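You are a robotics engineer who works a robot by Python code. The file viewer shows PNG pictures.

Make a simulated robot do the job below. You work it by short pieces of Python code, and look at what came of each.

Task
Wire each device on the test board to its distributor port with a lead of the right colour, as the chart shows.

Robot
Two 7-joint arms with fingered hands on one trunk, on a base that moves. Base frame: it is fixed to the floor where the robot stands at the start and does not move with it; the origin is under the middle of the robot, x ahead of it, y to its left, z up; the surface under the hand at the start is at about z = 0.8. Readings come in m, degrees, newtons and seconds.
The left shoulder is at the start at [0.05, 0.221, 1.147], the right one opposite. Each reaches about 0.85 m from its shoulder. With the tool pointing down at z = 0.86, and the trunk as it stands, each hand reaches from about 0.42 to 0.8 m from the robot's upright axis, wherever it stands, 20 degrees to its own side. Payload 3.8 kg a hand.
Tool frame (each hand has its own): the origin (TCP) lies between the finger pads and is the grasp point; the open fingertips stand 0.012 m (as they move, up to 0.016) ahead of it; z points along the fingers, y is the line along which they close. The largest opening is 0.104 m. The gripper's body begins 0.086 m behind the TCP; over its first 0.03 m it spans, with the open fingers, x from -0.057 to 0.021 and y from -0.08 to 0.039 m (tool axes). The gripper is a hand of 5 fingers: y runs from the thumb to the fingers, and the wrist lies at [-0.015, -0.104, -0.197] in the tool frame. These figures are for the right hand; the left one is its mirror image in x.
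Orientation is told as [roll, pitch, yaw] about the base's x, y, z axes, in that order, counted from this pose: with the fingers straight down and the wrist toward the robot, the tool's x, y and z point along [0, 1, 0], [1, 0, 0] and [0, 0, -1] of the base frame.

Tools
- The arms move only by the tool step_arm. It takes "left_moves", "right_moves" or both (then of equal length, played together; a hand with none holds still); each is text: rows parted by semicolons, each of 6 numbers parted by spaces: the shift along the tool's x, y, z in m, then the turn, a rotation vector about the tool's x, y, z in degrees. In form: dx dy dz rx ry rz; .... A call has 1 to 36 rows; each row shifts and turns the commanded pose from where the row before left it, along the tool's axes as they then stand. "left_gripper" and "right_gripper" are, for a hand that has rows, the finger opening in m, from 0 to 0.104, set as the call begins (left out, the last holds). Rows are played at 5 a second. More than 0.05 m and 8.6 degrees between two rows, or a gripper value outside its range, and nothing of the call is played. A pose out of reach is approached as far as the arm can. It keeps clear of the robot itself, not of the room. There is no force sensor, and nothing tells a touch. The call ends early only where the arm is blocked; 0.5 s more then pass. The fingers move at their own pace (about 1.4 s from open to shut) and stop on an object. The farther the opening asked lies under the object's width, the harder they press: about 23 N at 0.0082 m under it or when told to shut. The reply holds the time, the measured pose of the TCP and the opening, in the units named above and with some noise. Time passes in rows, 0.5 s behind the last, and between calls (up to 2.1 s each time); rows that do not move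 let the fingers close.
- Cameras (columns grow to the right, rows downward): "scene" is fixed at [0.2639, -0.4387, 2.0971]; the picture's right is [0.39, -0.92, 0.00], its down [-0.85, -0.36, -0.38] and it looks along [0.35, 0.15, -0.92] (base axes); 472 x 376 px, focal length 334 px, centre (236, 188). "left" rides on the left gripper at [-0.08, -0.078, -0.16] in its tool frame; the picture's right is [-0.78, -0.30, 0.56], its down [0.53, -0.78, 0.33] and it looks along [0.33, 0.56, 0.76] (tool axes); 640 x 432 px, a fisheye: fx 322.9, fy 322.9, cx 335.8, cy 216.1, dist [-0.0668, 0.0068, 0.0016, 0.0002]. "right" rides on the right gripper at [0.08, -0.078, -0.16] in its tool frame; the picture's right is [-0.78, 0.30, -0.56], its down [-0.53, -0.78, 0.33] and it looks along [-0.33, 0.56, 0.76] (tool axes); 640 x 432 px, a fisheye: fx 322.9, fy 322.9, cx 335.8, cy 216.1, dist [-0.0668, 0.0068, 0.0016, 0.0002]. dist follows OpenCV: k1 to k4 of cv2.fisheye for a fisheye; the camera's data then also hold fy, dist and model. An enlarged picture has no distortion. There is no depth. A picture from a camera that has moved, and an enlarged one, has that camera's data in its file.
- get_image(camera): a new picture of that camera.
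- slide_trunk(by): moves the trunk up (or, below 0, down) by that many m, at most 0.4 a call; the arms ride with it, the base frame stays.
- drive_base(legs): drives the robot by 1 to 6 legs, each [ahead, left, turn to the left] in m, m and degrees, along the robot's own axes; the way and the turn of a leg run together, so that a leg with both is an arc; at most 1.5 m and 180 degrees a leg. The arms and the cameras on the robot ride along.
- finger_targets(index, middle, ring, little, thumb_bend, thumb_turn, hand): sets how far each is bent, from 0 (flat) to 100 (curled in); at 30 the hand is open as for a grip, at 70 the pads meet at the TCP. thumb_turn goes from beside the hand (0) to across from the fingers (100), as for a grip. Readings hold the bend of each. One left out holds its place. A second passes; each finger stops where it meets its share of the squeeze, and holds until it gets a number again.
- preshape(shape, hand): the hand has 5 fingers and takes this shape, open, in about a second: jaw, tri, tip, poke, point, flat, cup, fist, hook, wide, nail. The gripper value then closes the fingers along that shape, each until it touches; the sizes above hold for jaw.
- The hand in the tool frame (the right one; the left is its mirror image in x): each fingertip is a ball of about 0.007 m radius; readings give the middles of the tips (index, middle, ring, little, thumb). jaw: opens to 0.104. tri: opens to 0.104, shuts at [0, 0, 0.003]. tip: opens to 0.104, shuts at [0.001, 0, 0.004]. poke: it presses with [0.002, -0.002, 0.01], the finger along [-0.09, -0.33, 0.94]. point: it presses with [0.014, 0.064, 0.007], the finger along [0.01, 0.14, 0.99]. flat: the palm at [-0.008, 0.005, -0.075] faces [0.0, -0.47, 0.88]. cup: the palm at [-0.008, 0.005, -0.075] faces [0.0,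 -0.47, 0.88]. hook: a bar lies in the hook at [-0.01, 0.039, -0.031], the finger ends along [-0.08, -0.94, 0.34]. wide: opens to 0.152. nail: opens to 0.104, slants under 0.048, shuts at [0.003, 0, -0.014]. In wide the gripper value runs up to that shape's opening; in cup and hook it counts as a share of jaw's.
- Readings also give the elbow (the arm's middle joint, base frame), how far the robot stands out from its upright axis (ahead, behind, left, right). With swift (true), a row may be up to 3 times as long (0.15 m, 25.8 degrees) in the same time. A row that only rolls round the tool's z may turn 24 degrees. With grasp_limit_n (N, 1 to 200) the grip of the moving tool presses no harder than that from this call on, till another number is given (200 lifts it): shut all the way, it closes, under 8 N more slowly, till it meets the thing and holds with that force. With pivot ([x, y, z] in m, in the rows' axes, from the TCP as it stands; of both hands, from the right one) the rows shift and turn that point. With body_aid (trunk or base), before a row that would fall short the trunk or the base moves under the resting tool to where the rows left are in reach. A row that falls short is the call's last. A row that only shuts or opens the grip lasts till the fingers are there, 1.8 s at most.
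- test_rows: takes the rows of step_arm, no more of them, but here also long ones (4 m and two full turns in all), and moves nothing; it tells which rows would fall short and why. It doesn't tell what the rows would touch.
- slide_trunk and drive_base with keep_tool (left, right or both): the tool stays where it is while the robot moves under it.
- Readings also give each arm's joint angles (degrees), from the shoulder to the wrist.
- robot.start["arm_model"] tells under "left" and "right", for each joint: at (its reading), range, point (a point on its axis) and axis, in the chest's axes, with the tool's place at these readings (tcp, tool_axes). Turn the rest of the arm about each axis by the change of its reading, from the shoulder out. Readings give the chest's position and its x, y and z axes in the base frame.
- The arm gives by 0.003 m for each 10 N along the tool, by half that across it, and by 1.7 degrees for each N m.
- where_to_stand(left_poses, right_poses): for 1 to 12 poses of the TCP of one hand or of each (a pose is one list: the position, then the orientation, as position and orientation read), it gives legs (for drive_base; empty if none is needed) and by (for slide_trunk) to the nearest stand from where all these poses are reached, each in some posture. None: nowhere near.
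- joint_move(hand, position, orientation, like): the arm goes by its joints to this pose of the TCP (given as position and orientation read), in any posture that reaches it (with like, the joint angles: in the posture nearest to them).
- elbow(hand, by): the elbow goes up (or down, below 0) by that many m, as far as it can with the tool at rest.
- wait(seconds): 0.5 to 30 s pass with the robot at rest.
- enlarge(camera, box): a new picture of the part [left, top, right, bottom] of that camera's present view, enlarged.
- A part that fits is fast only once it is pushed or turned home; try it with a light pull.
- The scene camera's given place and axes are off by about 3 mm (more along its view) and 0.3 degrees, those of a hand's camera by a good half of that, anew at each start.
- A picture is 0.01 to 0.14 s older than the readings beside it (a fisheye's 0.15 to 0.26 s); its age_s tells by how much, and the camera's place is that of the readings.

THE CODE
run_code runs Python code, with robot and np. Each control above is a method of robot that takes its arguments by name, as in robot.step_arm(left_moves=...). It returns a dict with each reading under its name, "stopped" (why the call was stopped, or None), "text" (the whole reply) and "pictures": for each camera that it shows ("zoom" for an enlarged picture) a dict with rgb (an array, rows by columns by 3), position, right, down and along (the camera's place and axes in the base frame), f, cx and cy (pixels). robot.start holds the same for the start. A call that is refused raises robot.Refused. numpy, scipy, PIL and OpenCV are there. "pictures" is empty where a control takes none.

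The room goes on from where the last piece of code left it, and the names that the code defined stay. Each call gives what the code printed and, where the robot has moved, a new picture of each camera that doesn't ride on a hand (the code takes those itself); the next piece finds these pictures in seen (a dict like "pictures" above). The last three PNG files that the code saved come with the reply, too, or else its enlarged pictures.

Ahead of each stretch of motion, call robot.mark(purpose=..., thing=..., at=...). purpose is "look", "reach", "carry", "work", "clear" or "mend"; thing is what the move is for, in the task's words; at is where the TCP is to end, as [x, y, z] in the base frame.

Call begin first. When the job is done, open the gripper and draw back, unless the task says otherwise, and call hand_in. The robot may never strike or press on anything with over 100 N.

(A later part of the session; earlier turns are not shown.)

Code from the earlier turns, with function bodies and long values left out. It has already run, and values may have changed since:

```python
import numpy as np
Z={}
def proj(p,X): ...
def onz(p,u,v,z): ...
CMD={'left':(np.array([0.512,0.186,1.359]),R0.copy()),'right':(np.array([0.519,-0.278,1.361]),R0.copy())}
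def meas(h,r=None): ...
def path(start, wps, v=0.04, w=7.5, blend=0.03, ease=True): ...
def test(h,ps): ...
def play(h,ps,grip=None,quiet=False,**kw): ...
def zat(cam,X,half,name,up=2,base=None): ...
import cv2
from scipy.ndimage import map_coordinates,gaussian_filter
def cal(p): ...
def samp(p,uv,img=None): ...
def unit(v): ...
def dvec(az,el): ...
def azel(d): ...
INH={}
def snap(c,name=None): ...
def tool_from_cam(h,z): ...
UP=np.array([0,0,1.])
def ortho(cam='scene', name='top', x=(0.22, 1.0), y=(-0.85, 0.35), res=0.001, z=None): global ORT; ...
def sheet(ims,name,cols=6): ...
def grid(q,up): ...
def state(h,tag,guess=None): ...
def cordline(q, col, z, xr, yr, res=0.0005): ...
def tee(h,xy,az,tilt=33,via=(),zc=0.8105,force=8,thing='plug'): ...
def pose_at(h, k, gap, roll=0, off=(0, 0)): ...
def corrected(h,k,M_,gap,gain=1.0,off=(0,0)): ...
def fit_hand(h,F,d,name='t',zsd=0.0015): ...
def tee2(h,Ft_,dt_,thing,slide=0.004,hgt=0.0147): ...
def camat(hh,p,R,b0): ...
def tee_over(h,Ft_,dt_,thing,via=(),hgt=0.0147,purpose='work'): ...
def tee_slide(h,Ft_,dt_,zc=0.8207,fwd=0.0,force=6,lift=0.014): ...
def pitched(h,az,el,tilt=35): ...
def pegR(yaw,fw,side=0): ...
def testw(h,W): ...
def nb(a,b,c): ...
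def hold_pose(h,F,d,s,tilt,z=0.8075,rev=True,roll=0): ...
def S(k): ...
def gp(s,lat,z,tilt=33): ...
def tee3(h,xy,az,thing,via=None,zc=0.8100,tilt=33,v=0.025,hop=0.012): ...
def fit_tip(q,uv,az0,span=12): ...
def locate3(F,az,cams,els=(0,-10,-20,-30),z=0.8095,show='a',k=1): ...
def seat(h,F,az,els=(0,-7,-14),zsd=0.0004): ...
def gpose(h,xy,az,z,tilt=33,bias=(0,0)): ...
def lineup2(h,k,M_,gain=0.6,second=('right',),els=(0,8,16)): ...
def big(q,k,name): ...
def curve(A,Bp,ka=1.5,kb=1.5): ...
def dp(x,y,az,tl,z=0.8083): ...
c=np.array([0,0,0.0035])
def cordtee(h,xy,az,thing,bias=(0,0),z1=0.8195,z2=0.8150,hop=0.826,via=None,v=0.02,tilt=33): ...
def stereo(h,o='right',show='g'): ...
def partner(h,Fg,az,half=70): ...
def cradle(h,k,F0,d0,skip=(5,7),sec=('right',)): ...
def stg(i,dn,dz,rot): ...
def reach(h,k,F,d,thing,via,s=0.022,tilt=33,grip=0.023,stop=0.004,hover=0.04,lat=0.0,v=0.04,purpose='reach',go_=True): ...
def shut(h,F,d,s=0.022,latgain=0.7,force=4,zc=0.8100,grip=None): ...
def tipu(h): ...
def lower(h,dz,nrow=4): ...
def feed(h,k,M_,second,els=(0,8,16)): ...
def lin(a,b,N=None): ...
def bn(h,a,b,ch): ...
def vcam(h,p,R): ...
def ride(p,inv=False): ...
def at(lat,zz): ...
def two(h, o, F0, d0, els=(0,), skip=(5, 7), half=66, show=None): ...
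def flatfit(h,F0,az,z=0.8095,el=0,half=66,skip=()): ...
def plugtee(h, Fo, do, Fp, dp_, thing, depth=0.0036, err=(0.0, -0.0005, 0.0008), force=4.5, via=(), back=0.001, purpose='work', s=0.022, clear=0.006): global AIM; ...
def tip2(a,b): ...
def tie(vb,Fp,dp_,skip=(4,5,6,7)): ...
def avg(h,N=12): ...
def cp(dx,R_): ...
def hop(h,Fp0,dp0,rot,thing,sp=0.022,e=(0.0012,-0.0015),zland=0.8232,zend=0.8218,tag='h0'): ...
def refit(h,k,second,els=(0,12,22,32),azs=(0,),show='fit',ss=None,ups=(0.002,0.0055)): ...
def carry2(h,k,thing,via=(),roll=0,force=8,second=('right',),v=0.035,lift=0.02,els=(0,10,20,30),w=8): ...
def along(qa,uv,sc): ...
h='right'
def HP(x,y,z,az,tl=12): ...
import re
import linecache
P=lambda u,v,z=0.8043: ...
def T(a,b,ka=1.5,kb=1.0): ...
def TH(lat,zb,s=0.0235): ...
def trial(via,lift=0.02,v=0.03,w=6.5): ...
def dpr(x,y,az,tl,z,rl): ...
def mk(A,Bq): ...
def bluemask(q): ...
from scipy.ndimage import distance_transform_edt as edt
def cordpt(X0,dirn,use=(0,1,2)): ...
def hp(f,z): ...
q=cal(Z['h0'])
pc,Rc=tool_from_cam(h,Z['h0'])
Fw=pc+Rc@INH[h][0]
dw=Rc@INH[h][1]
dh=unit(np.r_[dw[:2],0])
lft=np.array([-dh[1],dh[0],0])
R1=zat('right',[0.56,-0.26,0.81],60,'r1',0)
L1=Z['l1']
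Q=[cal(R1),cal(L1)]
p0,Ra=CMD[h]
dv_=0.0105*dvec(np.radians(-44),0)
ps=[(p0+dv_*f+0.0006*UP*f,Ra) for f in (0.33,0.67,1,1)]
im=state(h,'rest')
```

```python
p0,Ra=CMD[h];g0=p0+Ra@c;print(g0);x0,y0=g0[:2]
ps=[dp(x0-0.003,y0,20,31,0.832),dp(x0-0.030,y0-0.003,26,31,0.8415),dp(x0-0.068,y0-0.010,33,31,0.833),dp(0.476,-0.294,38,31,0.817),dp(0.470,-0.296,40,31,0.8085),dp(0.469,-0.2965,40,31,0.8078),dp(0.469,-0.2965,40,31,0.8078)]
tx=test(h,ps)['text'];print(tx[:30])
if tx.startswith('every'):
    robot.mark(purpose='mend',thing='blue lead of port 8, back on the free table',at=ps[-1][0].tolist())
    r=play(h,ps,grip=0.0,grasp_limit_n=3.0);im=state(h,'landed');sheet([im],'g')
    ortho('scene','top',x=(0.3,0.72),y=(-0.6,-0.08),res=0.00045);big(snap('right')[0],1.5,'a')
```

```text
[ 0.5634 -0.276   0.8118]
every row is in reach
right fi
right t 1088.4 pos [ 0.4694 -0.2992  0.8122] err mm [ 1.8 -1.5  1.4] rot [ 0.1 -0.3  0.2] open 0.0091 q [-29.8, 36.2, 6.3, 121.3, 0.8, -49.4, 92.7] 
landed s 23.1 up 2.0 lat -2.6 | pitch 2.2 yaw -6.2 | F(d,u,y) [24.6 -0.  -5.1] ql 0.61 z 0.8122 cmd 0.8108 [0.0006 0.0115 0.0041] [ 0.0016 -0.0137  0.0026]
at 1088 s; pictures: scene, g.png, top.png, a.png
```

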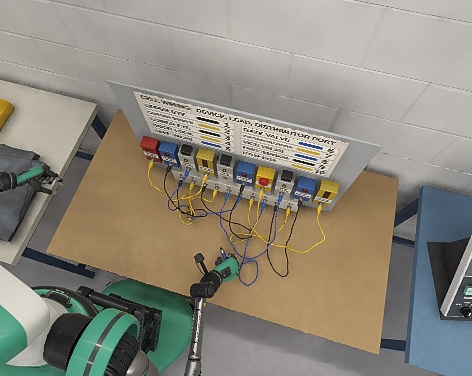

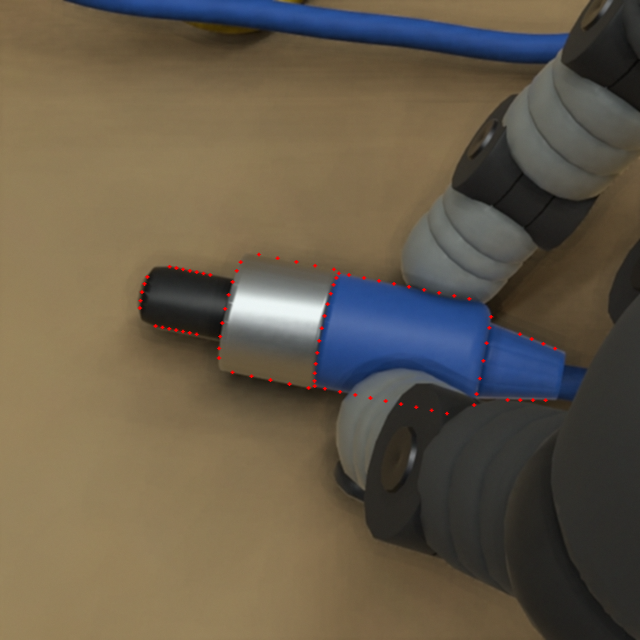

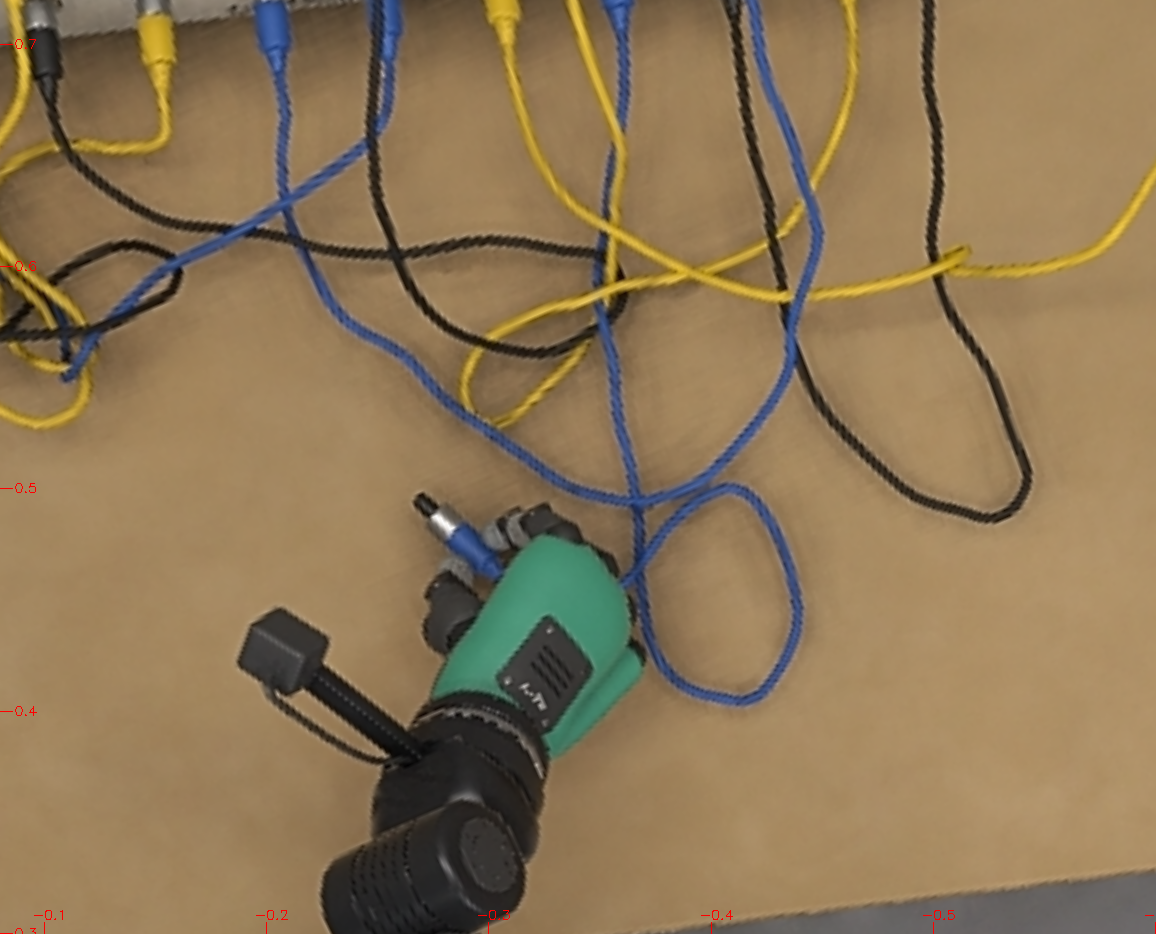

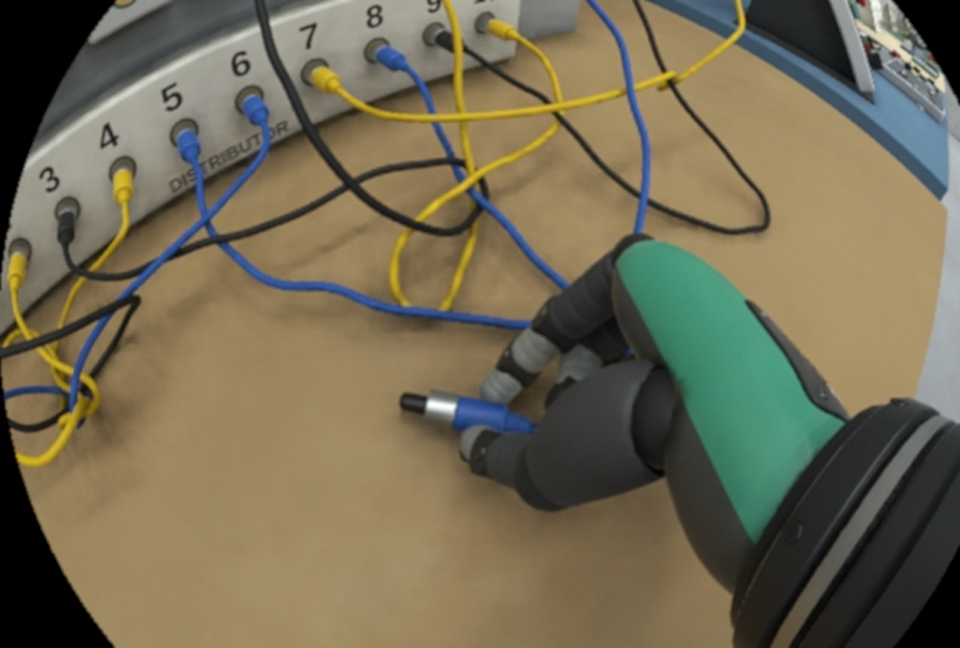

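```python
R1=zat('right',[0.508,-0.322,0.81],70,'r1',0);L1=zat('left',[0.51,-0.325,0.81],16,'l1',0);S1=zat('scene',[0.505,-0.33,0.81],13,'s1',0)
Q=[cal(R1),cal(L1),cal(S1)];DT=[gaussian_filter(edt(bluemask(q)>0.5)-edt(bluemask(q)<=0.5),1.5) for q in Q]
pts=[]
for X0,a_ in [((0.531,-0.293,0.816),50),((0.522,-0.305,0.814),52),((0.513,-0.317,0.812),52),((0.505,-0.328,0.811),55),((0.499,-0.339,0.810),65)]:
    o_=[cordpt(np.array(X0),dvec(np.radians(a_),0),u)[0] for u in((0,1),(0,2),(1,2))];print([np.round(x,4) for x in o_]);pts+=o_
def showpts(pts):
    ims=[]
    for q in Q:
        im=cv2.resize(q['rgb'],None,fx=640/q['rgb'].shape[0],fy=640/q['rgb'].shape[0]).copy()
        for u,v in proj(q,np.array(pts))*640/q['rgb'].shape[0]:cv2.circle(im,(int(u),int(v)),2,(255,0,0),-1)
        ims.append(im[:,:640] if im.shape[1]==640 else im[:,80:720])
    sheet(ims,'a',3)
showpts(pts)
```

```text
[array([ 0.5312, -0.2932,  0.8121]), array([ 0.5301, -0.2922,  0.8142]), array([ 0.5303, -0.2924,  0.8127])]
[array([ 0.5232, -0.3059,  0.8101]), array([ 0.5215, -0.3046,  0.8128]), array([ 0.5215, -0.3046,  0.8113])]
[array([ 0.5144, -0.3181,  0.809 ]), array([ 0.5132, -0.3172,  0.8111]), array([ 0.5116, -0.3159,  0.8288])]
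[array([ 0.4964, -0.322 ,  0.8254]), array([ 0.5052, -0.3282,  0.8098]), array([ 0.504 , -0.3273,  0.8236])]
[array([ 0.5034, -0.341 ,  0.8046]), array([ 0.4993, -0.3391,  0.8103]), array([ 0.4982, -0.3386,  0.8181])]
at 1088 s; pictures: a.png
```

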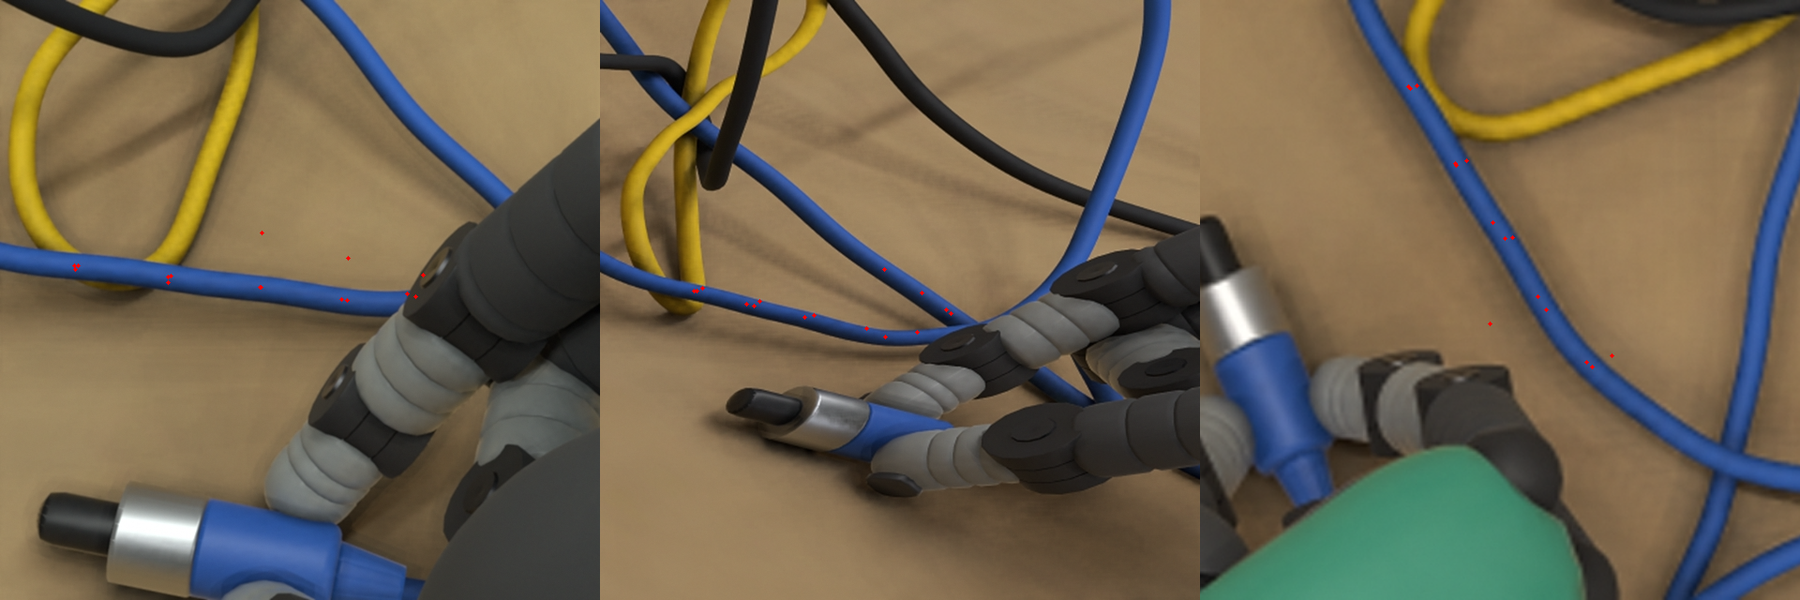

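```python
ps=path(CMD[h],[dp(0.483,-0.3085,24,31,0.8080)],v=0.008,w=5,ease=False);ps+=[ps[-1]]*2
tx=test(h,ps)['text'];print(len(ps),tx[:30])
if tx.startswith('every'):
    robot.mark(purpose='carry',thing='blue lead of port 8, slid up to the rest cord',at=ps[-1][0].tolist())
    play(h,ps,grip=0.0,grasp_limit_n=3.0);im2=state(h,'dragged')
R1=zat('right',[0.508,-0.318,0.81],70,'r1',0);L1=zat('left',[0.51,-0.325,0.81],16,'l1',0);S1=zat('scene',[0.505,-0.33,0.81],13,'s1',0)
Q=[cal(R1),cal(L1),cal(S1)];DT=[gaussian_filter(edt(bluemask(q)>0.5)-edt(bluemask(q)<=0.5),1.5) for q in Q]
pts=[]
for X0,a_ in [((0.531,-0.293,0.814),50),((0.522,-0.305,0.812),52),((0.513,-0.317,0.811),52),((0.505,-0.328,0.810),55),((0.499,-0.339,0.810),65)]:
    o_=[cordpt(np.array(X0),dvec(np.radians(a_),0),u)[0] for u in((0,2),)];print([np.round(x,4) for x in o_]);pts+=o_
showpts(pts)
```

```text
6 every row is in reach
right fi
right t 1089.8 pos [ 0.4829 -0.3097  0.8142] err mm [ 1.5 -0.5  3.2] rot [ 0.6 -0.3  0.1] open 0.0074 q [-22.0, 26.4, 3.6, 119.8, -11.3, -62.1, 100.6] 
dragged s 22.8 up 1.2 lat -3.0 | pitch 1.6 yaw -7.3 | F(d,u,y) [24.2 -1.  -5.8] ql 0.57 z 0.8142 cmd 0.8110 [0.0017 0.0099 0.0039] [-0.0007 -0.0151  0.0042]
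[array([ 0.5303, -0.2924,  0.8125])]
[array([ 0.5215, -0.3046,  0.8117])]
[array([ 0.5132, -0.3172,  0.8092])]
[array([ 0.5052, -0.3282,  0.8076])]
[array([ 0.5001, -0.3395,  0.807 ])]
at 1090 s; pictures: scene, a.png
```

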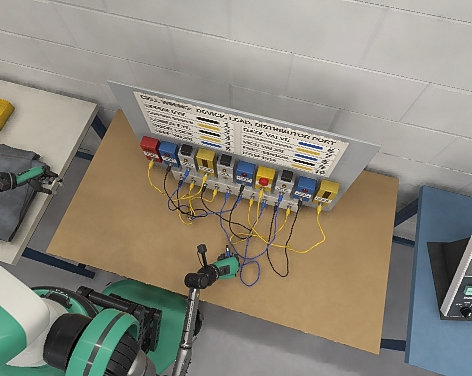

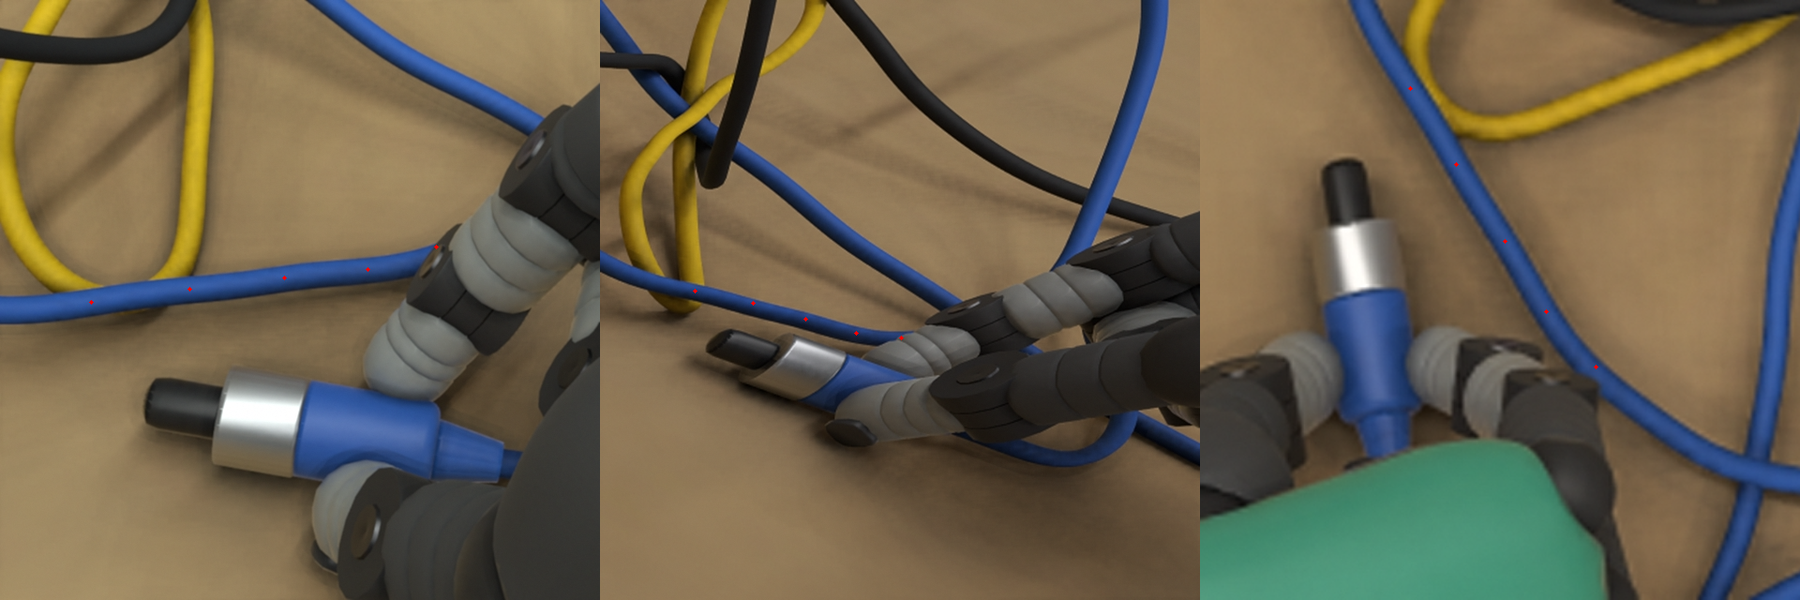

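```python
p0,Ra=CMD[h];pc,Rc=tool_from_cam(h,Z['r1']);off=pc-p0;print(off,meas(h)[0]-p0)
Gt=np.array([0.0005,-0.0026,0.0036]);X=np.array([0.5040,-0.3305,0.0]);dd=dvec(np.radians(31),0)
tc=X+0.0027*dd-Ra@Gt-np.array([0.5*(off[0]+0.0018),0.5*(off[1]-0.0010),0])
def hp(f,z):return np.r_[(p0+f*(tc-p0))[:2],z],Ra
ps=[hp(0.0,0.8265),hp(0.5,0.8320),hp(1.0,0.8310),hp(1,0.825),hp(1,0.8175),hp(1,0.8142)]
tx=test(h,ps)['text'];print(tc-p0,tx[:30])
if tx.startswith('every'):
    robot.mark(purpose='work',thing='blue lead of port 8, rested on a cord to grip it deeper',at=ps[-1][0].tolist())
    r=play(h,ps,grip=0.0,grasp_limit_n=3.0);im=state(h,'rest');print('tips u %.1f'%(tipu(h)*1e3))
    sheet([im,cv2.resize(zat('scene',[0.508,-0.328,0.81],9,'s1',0)['rgb'],None,fx=640/376,fy=640/376)[:,80:720],zat('left',[0.508,-0.328,0.812],10,'l1',0)['rgb']],'g',3)
```

```text
[ 0.0019 -0.      0.002 ] [ 0.0015 -0.0005  0.0032]
[ 0.0221 -0.0227 -0.8082] every row is in reach
right fi
right t 1091.4 pos [ 0.5061 -0.3324  0.8134] err mm [ 2.7 -0.5 -0.8] rot [ 0.2 -0.1 -0.2] open 0.0091 q [-18.2, 28.7, 4.9, 115.4, -7.4, -61.2, 98.8] 
rest s 22.8 up 1.3 lat -2.6 | pitch -0.0 yaw -8.1 | F(d,u,y) [24.2 -1.6 -5.8] ql 0.57 z 0.8134 cmd 0.8142 [0.0017 0.0099 0.0039] [ 0.0005 -0.0144  0.0032]
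tips u 0.6
at 1091 s; pictures: scene, g.png
```

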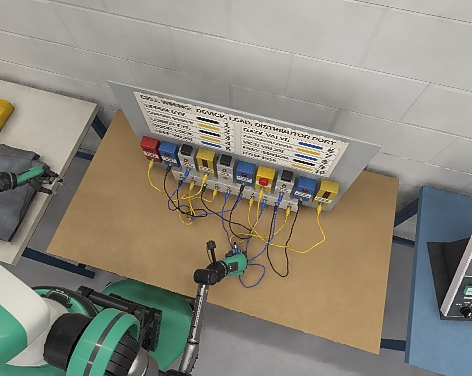

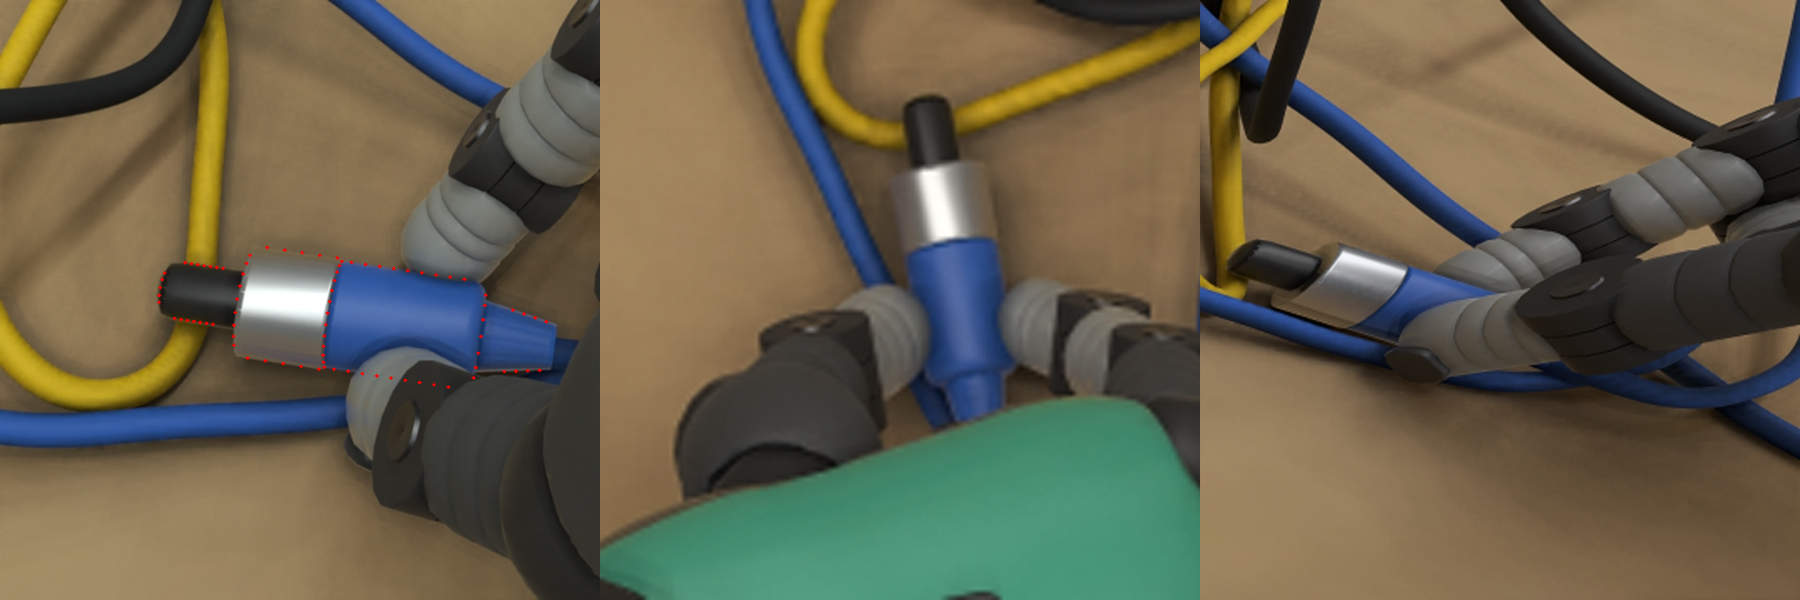

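```python
Qold=Q;old=np.array(pts)
R1=zat('right',[0.52,-0.315,0.81],100,'r1',0);L1=zat('left',[0.51,-0.325,0.81],16,'l1',0);S1=zat('scene',[0.505,-0.33,0.81],13,'s1',0)
Q=[cal(R1),cal(L1),cal(S1)];DT=[gaussian_filter(edt(bluemask(q)>0.5)-edt(bluemask(q)<=0.5),1.5) for q in Q]
pc,Rc=tool_from_cam(h,Z['h0']);Fw=pc+Rc@INH[h][0];dw=Rc@INH[h][1];print(Fw,azel(dw),Fw-0.0228*dw,pc)
showpts(list(old)+[Fw-s_*dw for s_ in (0,0.0228)])
ortho('scene','top',x=(0.3,0.72),y=(-0.6,-0.08),res=0.00045)
```

```text
[ 0.5257 -0.3179  0.8105] [32.1 -3.7] [ 0.5064 -0.33    0.812 ] [ 0.5061 -0.333   0.8137]
at 1091 s; pictures: a.png, top.png
```

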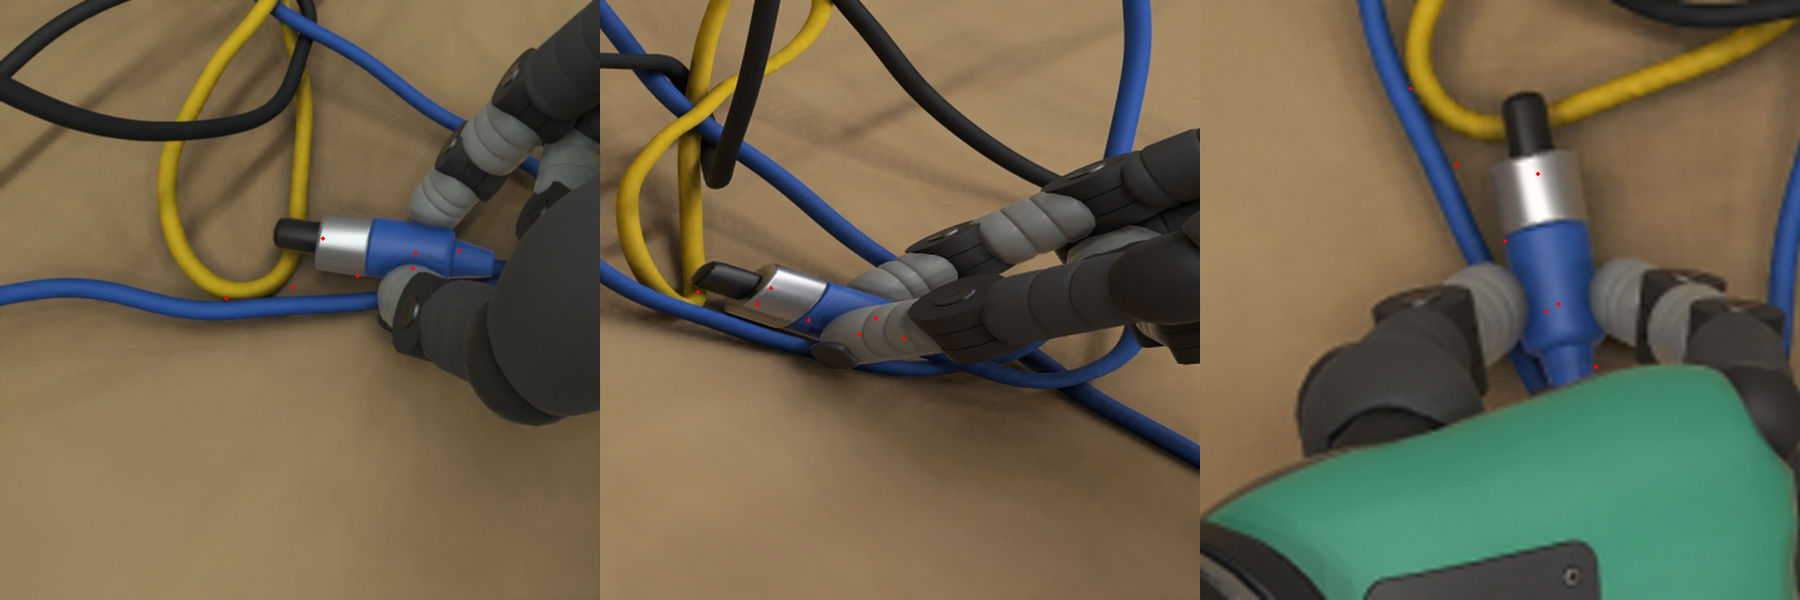

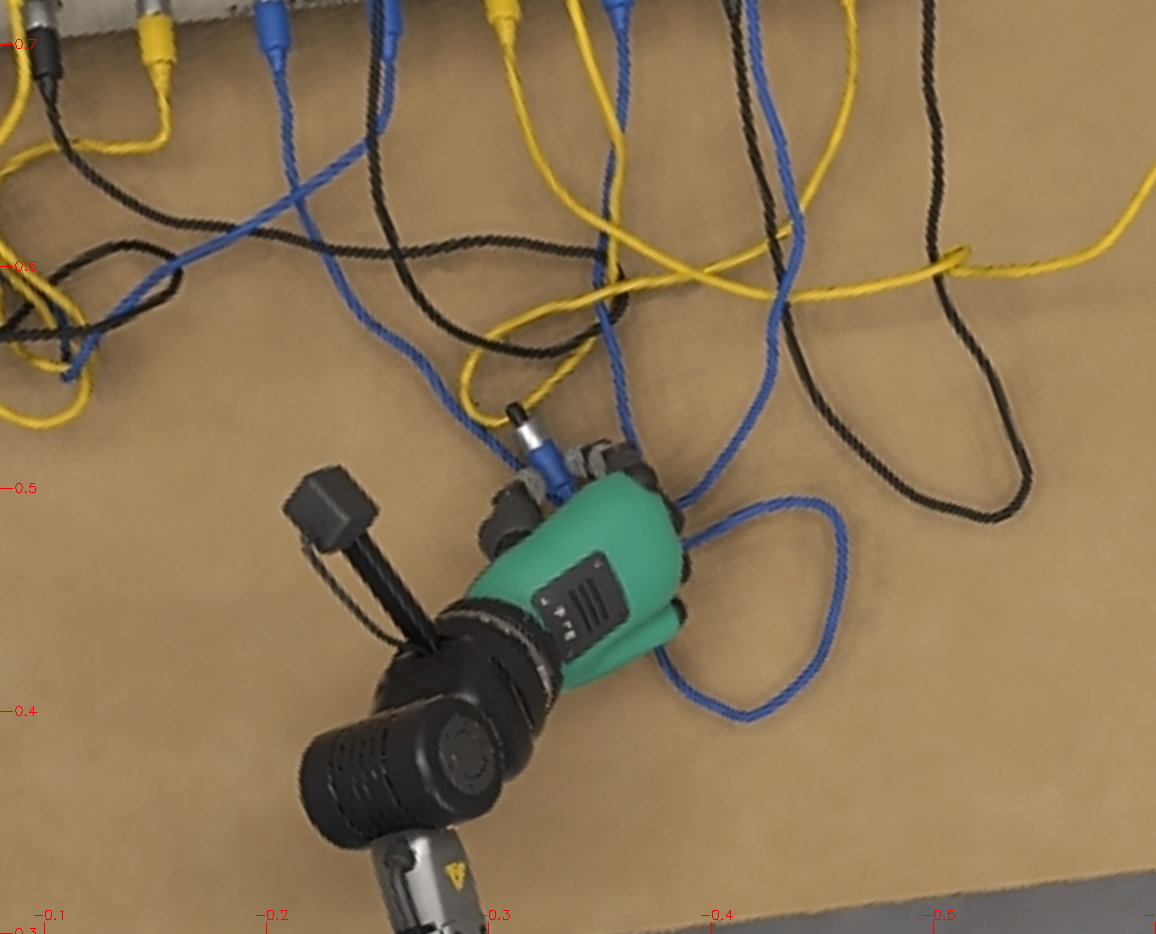

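```python
ks=sorted([int(kk[4:]) for kk in linecache.cache if kk.startswith('code') and kk[4:].isdigit()])
hits=[]
for i in ks:
    src=''.join(linecache.cache['code%d'%i][2])
    if 'linecache' in src: continue
    if re.search(r'cordtee\(|tee3\(|tee2\(|\btee\(|tee_over\(|tee_slide\(|on a cord|on the cord',src): hits.append(i)
print(hits)
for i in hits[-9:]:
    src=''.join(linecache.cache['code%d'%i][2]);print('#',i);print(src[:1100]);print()
```

```text
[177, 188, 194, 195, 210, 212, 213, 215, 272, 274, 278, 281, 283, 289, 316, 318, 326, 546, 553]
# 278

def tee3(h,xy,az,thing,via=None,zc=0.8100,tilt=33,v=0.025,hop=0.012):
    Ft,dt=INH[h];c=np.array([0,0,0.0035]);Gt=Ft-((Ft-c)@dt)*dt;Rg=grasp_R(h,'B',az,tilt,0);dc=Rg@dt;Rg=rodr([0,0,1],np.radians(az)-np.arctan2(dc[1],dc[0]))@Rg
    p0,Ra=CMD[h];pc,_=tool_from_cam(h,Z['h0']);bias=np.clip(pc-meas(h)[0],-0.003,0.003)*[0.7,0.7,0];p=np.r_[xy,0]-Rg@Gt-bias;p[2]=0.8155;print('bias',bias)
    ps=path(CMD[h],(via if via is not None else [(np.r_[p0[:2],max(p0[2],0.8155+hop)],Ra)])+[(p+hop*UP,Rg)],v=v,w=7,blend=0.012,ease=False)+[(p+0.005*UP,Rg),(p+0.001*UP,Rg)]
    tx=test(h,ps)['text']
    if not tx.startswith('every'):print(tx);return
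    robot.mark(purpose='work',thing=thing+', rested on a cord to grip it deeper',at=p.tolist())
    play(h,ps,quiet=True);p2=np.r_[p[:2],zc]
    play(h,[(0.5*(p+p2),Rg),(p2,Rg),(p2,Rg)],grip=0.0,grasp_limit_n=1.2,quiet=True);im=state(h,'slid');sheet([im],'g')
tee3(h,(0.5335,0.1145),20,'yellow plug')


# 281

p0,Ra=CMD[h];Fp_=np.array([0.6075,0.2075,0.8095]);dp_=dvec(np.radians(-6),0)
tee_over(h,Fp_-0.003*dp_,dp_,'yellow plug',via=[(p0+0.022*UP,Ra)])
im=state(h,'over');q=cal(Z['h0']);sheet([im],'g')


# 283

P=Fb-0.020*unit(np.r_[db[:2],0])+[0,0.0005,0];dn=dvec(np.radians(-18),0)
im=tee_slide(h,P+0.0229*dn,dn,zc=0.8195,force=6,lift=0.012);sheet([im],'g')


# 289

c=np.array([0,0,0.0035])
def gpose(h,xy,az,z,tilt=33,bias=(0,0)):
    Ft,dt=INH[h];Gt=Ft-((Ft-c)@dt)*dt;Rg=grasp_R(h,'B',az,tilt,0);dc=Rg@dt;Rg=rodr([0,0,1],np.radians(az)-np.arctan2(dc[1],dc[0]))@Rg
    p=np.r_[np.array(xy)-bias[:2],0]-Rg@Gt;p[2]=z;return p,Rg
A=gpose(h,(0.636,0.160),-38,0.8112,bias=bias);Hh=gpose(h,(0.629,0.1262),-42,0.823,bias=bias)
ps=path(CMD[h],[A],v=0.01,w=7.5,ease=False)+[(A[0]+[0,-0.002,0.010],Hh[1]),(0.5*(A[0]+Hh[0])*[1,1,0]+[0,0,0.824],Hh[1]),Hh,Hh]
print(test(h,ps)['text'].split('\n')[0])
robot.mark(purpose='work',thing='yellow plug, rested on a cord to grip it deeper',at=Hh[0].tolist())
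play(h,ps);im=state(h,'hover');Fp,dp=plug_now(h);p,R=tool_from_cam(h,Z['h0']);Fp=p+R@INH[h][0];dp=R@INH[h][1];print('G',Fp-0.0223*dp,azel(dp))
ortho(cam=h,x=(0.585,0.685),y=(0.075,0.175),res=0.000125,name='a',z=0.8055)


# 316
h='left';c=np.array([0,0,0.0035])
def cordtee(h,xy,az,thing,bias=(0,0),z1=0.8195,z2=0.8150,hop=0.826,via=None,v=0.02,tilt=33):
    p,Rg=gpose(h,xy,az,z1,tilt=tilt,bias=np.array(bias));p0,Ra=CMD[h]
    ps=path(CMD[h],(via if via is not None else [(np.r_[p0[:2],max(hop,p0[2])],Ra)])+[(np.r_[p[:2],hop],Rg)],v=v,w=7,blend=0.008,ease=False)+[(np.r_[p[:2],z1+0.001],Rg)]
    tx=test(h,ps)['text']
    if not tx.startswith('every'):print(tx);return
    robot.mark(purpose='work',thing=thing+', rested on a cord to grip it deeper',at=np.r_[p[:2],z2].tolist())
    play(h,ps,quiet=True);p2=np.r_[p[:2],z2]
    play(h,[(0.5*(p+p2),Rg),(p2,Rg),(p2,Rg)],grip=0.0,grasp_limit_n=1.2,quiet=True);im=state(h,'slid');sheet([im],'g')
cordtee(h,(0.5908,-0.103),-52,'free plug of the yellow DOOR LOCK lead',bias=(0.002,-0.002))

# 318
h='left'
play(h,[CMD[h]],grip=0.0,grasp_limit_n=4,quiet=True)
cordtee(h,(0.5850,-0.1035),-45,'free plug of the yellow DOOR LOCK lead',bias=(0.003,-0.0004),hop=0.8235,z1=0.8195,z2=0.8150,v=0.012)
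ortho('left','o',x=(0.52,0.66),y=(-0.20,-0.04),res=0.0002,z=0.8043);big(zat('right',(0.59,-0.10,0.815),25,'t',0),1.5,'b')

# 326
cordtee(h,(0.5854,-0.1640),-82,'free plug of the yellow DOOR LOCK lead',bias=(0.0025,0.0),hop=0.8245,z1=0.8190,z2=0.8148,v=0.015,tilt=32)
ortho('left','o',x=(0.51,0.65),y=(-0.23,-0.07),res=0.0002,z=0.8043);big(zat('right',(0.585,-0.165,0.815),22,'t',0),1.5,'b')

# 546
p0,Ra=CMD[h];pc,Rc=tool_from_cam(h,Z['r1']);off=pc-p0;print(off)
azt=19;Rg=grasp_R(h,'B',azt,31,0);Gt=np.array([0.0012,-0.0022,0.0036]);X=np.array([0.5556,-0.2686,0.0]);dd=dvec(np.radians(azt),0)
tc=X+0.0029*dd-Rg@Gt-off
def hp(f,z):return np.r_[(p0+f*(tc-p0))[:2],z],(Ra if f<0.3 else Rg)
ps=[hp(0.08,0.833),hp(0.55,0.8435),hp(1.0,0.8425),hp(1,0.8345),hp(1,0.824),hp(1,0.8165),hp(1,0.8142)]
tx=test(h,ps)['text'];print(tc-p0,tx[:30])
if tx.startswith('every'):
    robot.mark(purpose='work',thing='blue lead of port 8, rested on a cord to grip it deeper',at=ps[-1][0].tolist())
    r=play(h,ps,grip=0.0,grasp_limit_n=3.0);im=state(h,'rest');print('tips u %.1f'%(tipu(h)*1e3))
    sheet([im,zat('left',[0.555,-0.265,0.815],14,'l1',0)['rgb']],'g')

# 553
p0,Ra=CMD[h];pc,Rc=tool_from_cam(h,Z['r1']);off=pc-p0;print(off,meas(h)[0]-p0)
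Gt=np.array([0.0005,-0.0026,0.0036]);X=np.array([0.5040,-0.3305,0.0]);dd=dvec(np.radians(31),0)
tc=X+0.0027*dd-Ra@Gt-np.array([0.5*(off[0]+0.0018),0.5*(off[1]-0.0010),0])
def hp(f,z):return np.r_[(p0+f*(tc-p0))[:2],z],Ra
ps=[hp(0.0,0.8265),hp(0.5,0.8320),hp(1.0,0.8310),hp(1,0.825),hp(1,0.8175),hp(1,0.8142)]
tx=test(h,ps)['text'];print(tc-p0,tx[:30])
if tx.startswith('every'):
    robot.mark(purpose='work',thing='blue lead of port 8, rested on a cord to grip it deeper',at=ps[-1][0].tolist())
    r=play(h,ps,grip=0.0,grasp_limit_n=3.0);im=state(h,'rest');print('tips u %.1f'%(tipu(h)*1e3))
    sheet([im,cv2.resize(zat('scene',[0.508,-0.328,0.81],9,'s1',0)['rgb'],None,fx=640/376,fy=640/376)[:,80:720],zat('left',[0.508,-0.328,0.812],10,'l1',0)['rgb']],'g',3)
at 1091 s; pictures: none, as the robot has not moved
```

```python
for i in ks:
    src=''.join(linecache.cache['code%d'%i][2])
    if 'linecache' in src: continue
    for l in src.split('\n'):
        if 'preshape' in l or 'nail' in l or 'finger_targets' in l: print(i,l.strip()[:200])
big(zat('scene',[0.29,-0.27,0.802],22,'t',0),2,'a');big(snap('right')[0],1.5,'b')
```

```text
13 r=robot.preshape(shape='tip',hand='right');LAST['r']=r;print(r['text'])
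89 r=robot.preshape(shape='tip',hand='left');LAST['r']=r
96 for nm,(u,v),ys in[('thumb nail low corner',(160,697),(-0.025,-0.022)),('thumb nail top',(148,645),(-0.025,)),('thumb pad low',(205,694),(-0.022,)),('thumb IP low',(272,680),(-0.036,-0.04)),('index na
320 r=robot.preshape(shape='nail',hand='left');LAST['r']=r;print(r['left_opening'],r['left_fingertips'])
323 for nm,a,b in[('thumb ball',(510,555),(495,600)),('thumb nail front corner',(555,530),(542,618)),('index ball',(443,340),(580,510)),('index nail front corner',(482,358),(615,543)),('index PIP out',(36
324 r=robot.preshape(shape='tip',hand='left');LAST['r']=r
at 1091 s; pictures: a.png, b.png
```

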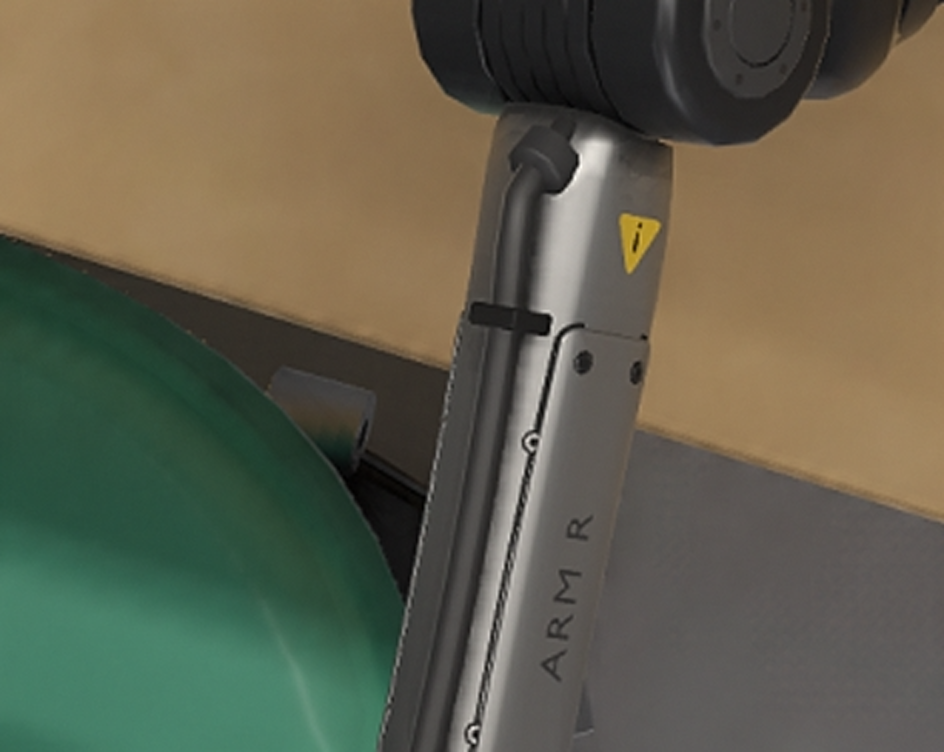

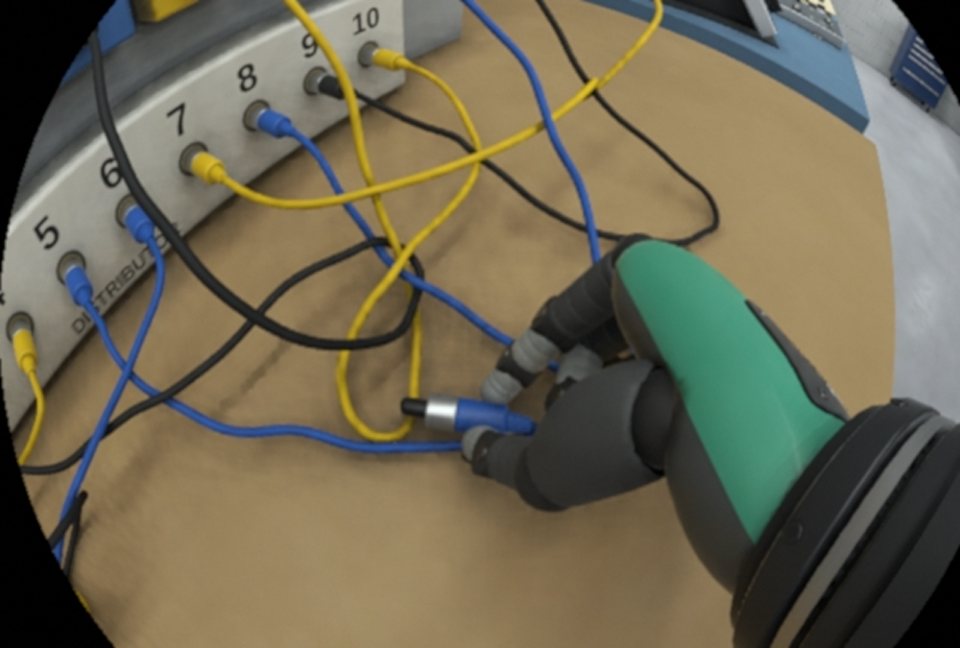

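```python
def edgepts(q,ys,x0=lambda y:0.275-0.125*(y+0.15)):
    out=[]
    for y in ys:
        xs=x0(y)+np.arange(-0.02,0.02,0.0001);W=np.c_[xs,np.full_like(xs,y),np.full_like(xs,0.802)]
        col=np.mean([samp(q,proj(q,W+[-0.123*dy,dy,0])[None])[0] for dy in np.linspace(-0.003,0.003,7)],0);w_=col[:,0]-col[:,2]
        g_=np.gradient(gaussian_filter(w_,4));out.append((xs[np.argmax(g_)],y,g_.max()))
    return np.array(out)
E_=np.vstack([edgepts(cal(zat('scene',[0.275-0.125*(y+0.15),y,0.802],14,'t',0)),[y-0.015,y+0.015]) for y in(-0.15,-0.22,-0.36,-0.42)]);print(E_)
ce=np.polyfit(E_[:,1],E_[:,0],1);print(ce,np.degrees(np.arctan2(1,ce[0])))
for y in(-0.25,-0.30,-0.34):
    xe=np.polyval(ce,y)+0.003
    ps=path(CMD[h],[dp(0.49,-0.315,35,31,0.83),dp(0.45,-0.30,50,31),dp(0.37,y+0.01,80,31),dp(xe,y,94,31),dpr(xe,y,94,31,0.805,-16),dpr(xe+0.01,y,94,31,0.84,-12),dp(0.40,-0.25,65,31,0.87),dp(0.52,-0.215,25,31,0.94),dp(0.62,-0.205,7,33,0.967),dp(0.69,-0.2,7,33,0.967)],v=0.03)
    print(y,len(ps),test(h,ps)['text'].split('\n')[0][:260])
```

```text
[[ 0.2745 -0.165   2.6184]
 [ 0.2707 -0.135   3.8975]
 [ 0.2831 -0.235   2.365 ]
 [ 0.2794 -0.205   2.3721]
 [ 0.3003 -0.375   3.3649]
 [ 0.2967 -0.345   3.3371]
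 [ 0.3077 -0.435   3.6593]
 [ 0.3041 -0.405   3.6748]]
[-0.1233  0.2541] 97.02962741356627
-0.25 29 every row is in reach
-0.3 29 every row is in reach
-0.34 29 every row is in reach
at 1091 s; pictures: scene, 4441_zoom.png, 4443_zoom.png, 4445_zoom.png
```

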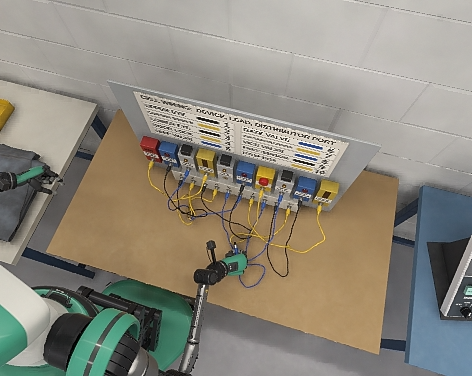

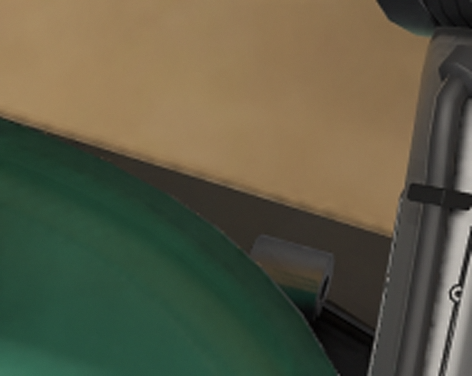

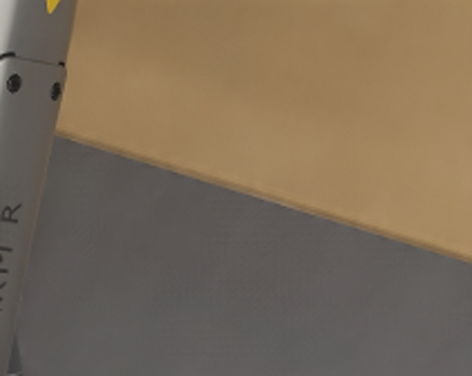

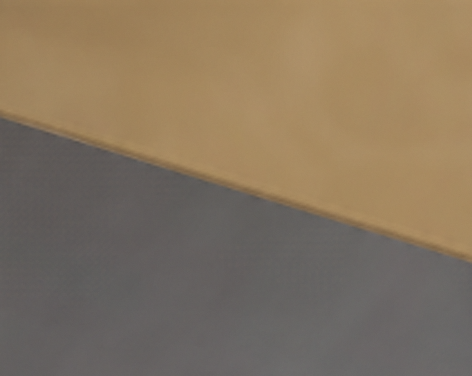

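```python
p0,Ra=CMD[h];g0=p0+Ra@c;x0,y0=g0[:2];zz=0.8079
ps=[dp(x0-0.001,y0+0.001,24,31,0.8235),dp(x0-0.018,y0+0.009,30,31,0.8265),dp(x0-0.038,y0+0.019,37,31,0.817),dp(x0-0.050,y0+0.024,43,31,0.8085)]
ps+=path(ps[-1],[dp(0.44,-0.302,50,31,zz),dp(0.37,-0.295,76,31,zz),dp(0.307,-0.298,94,31,zz)],v=0.017,w=6,blend=0.015,ease=False);ps+=[ps[-1]]*2
tx=test(h,ps)['text'];print(len(ps),tx[:30])
if tx.startswith('every'):
    robot.mark(purpose='carry',thing='blue lead of port 8, slid to the table edge to grip it deeper',at=ps[-1][0].tolist())
    r=play(h,ps,grip=0.0,grasp_limit_n=3.0);im=state(h,'edge');sheet([im],'g')
    big(snap('right')[0],1.5,'a');ortho('scene','top',x=(0.22,0.6),y=(-0.55,-0.15),res=0.0004)
```

```text
16 every row is in reach
right fi
right t 1094.8 pos [ 0.3077 -0.3001  0.8141] err mm [ 0.6 -0.3  3.2] rot [ 0.  -0.2 -0.2] open 0.01 q [-63.6, 38.9, 32.9, 120.5, 97.9, -35.1, -23.0] 
edge s 21.9 up 2.4 lat -2.2 | pitch 1.3 yaw -9.7 | F(d,u,y) [23.2  0.  -5.9] ql 0.51 z 0.8141 cmd 0.8109 [0.0016 0.0106 0.0039] [-0.0014 -0.0133  0.0031]
at 1095 s; pictures: scene, g.png, a.png, top.png
```

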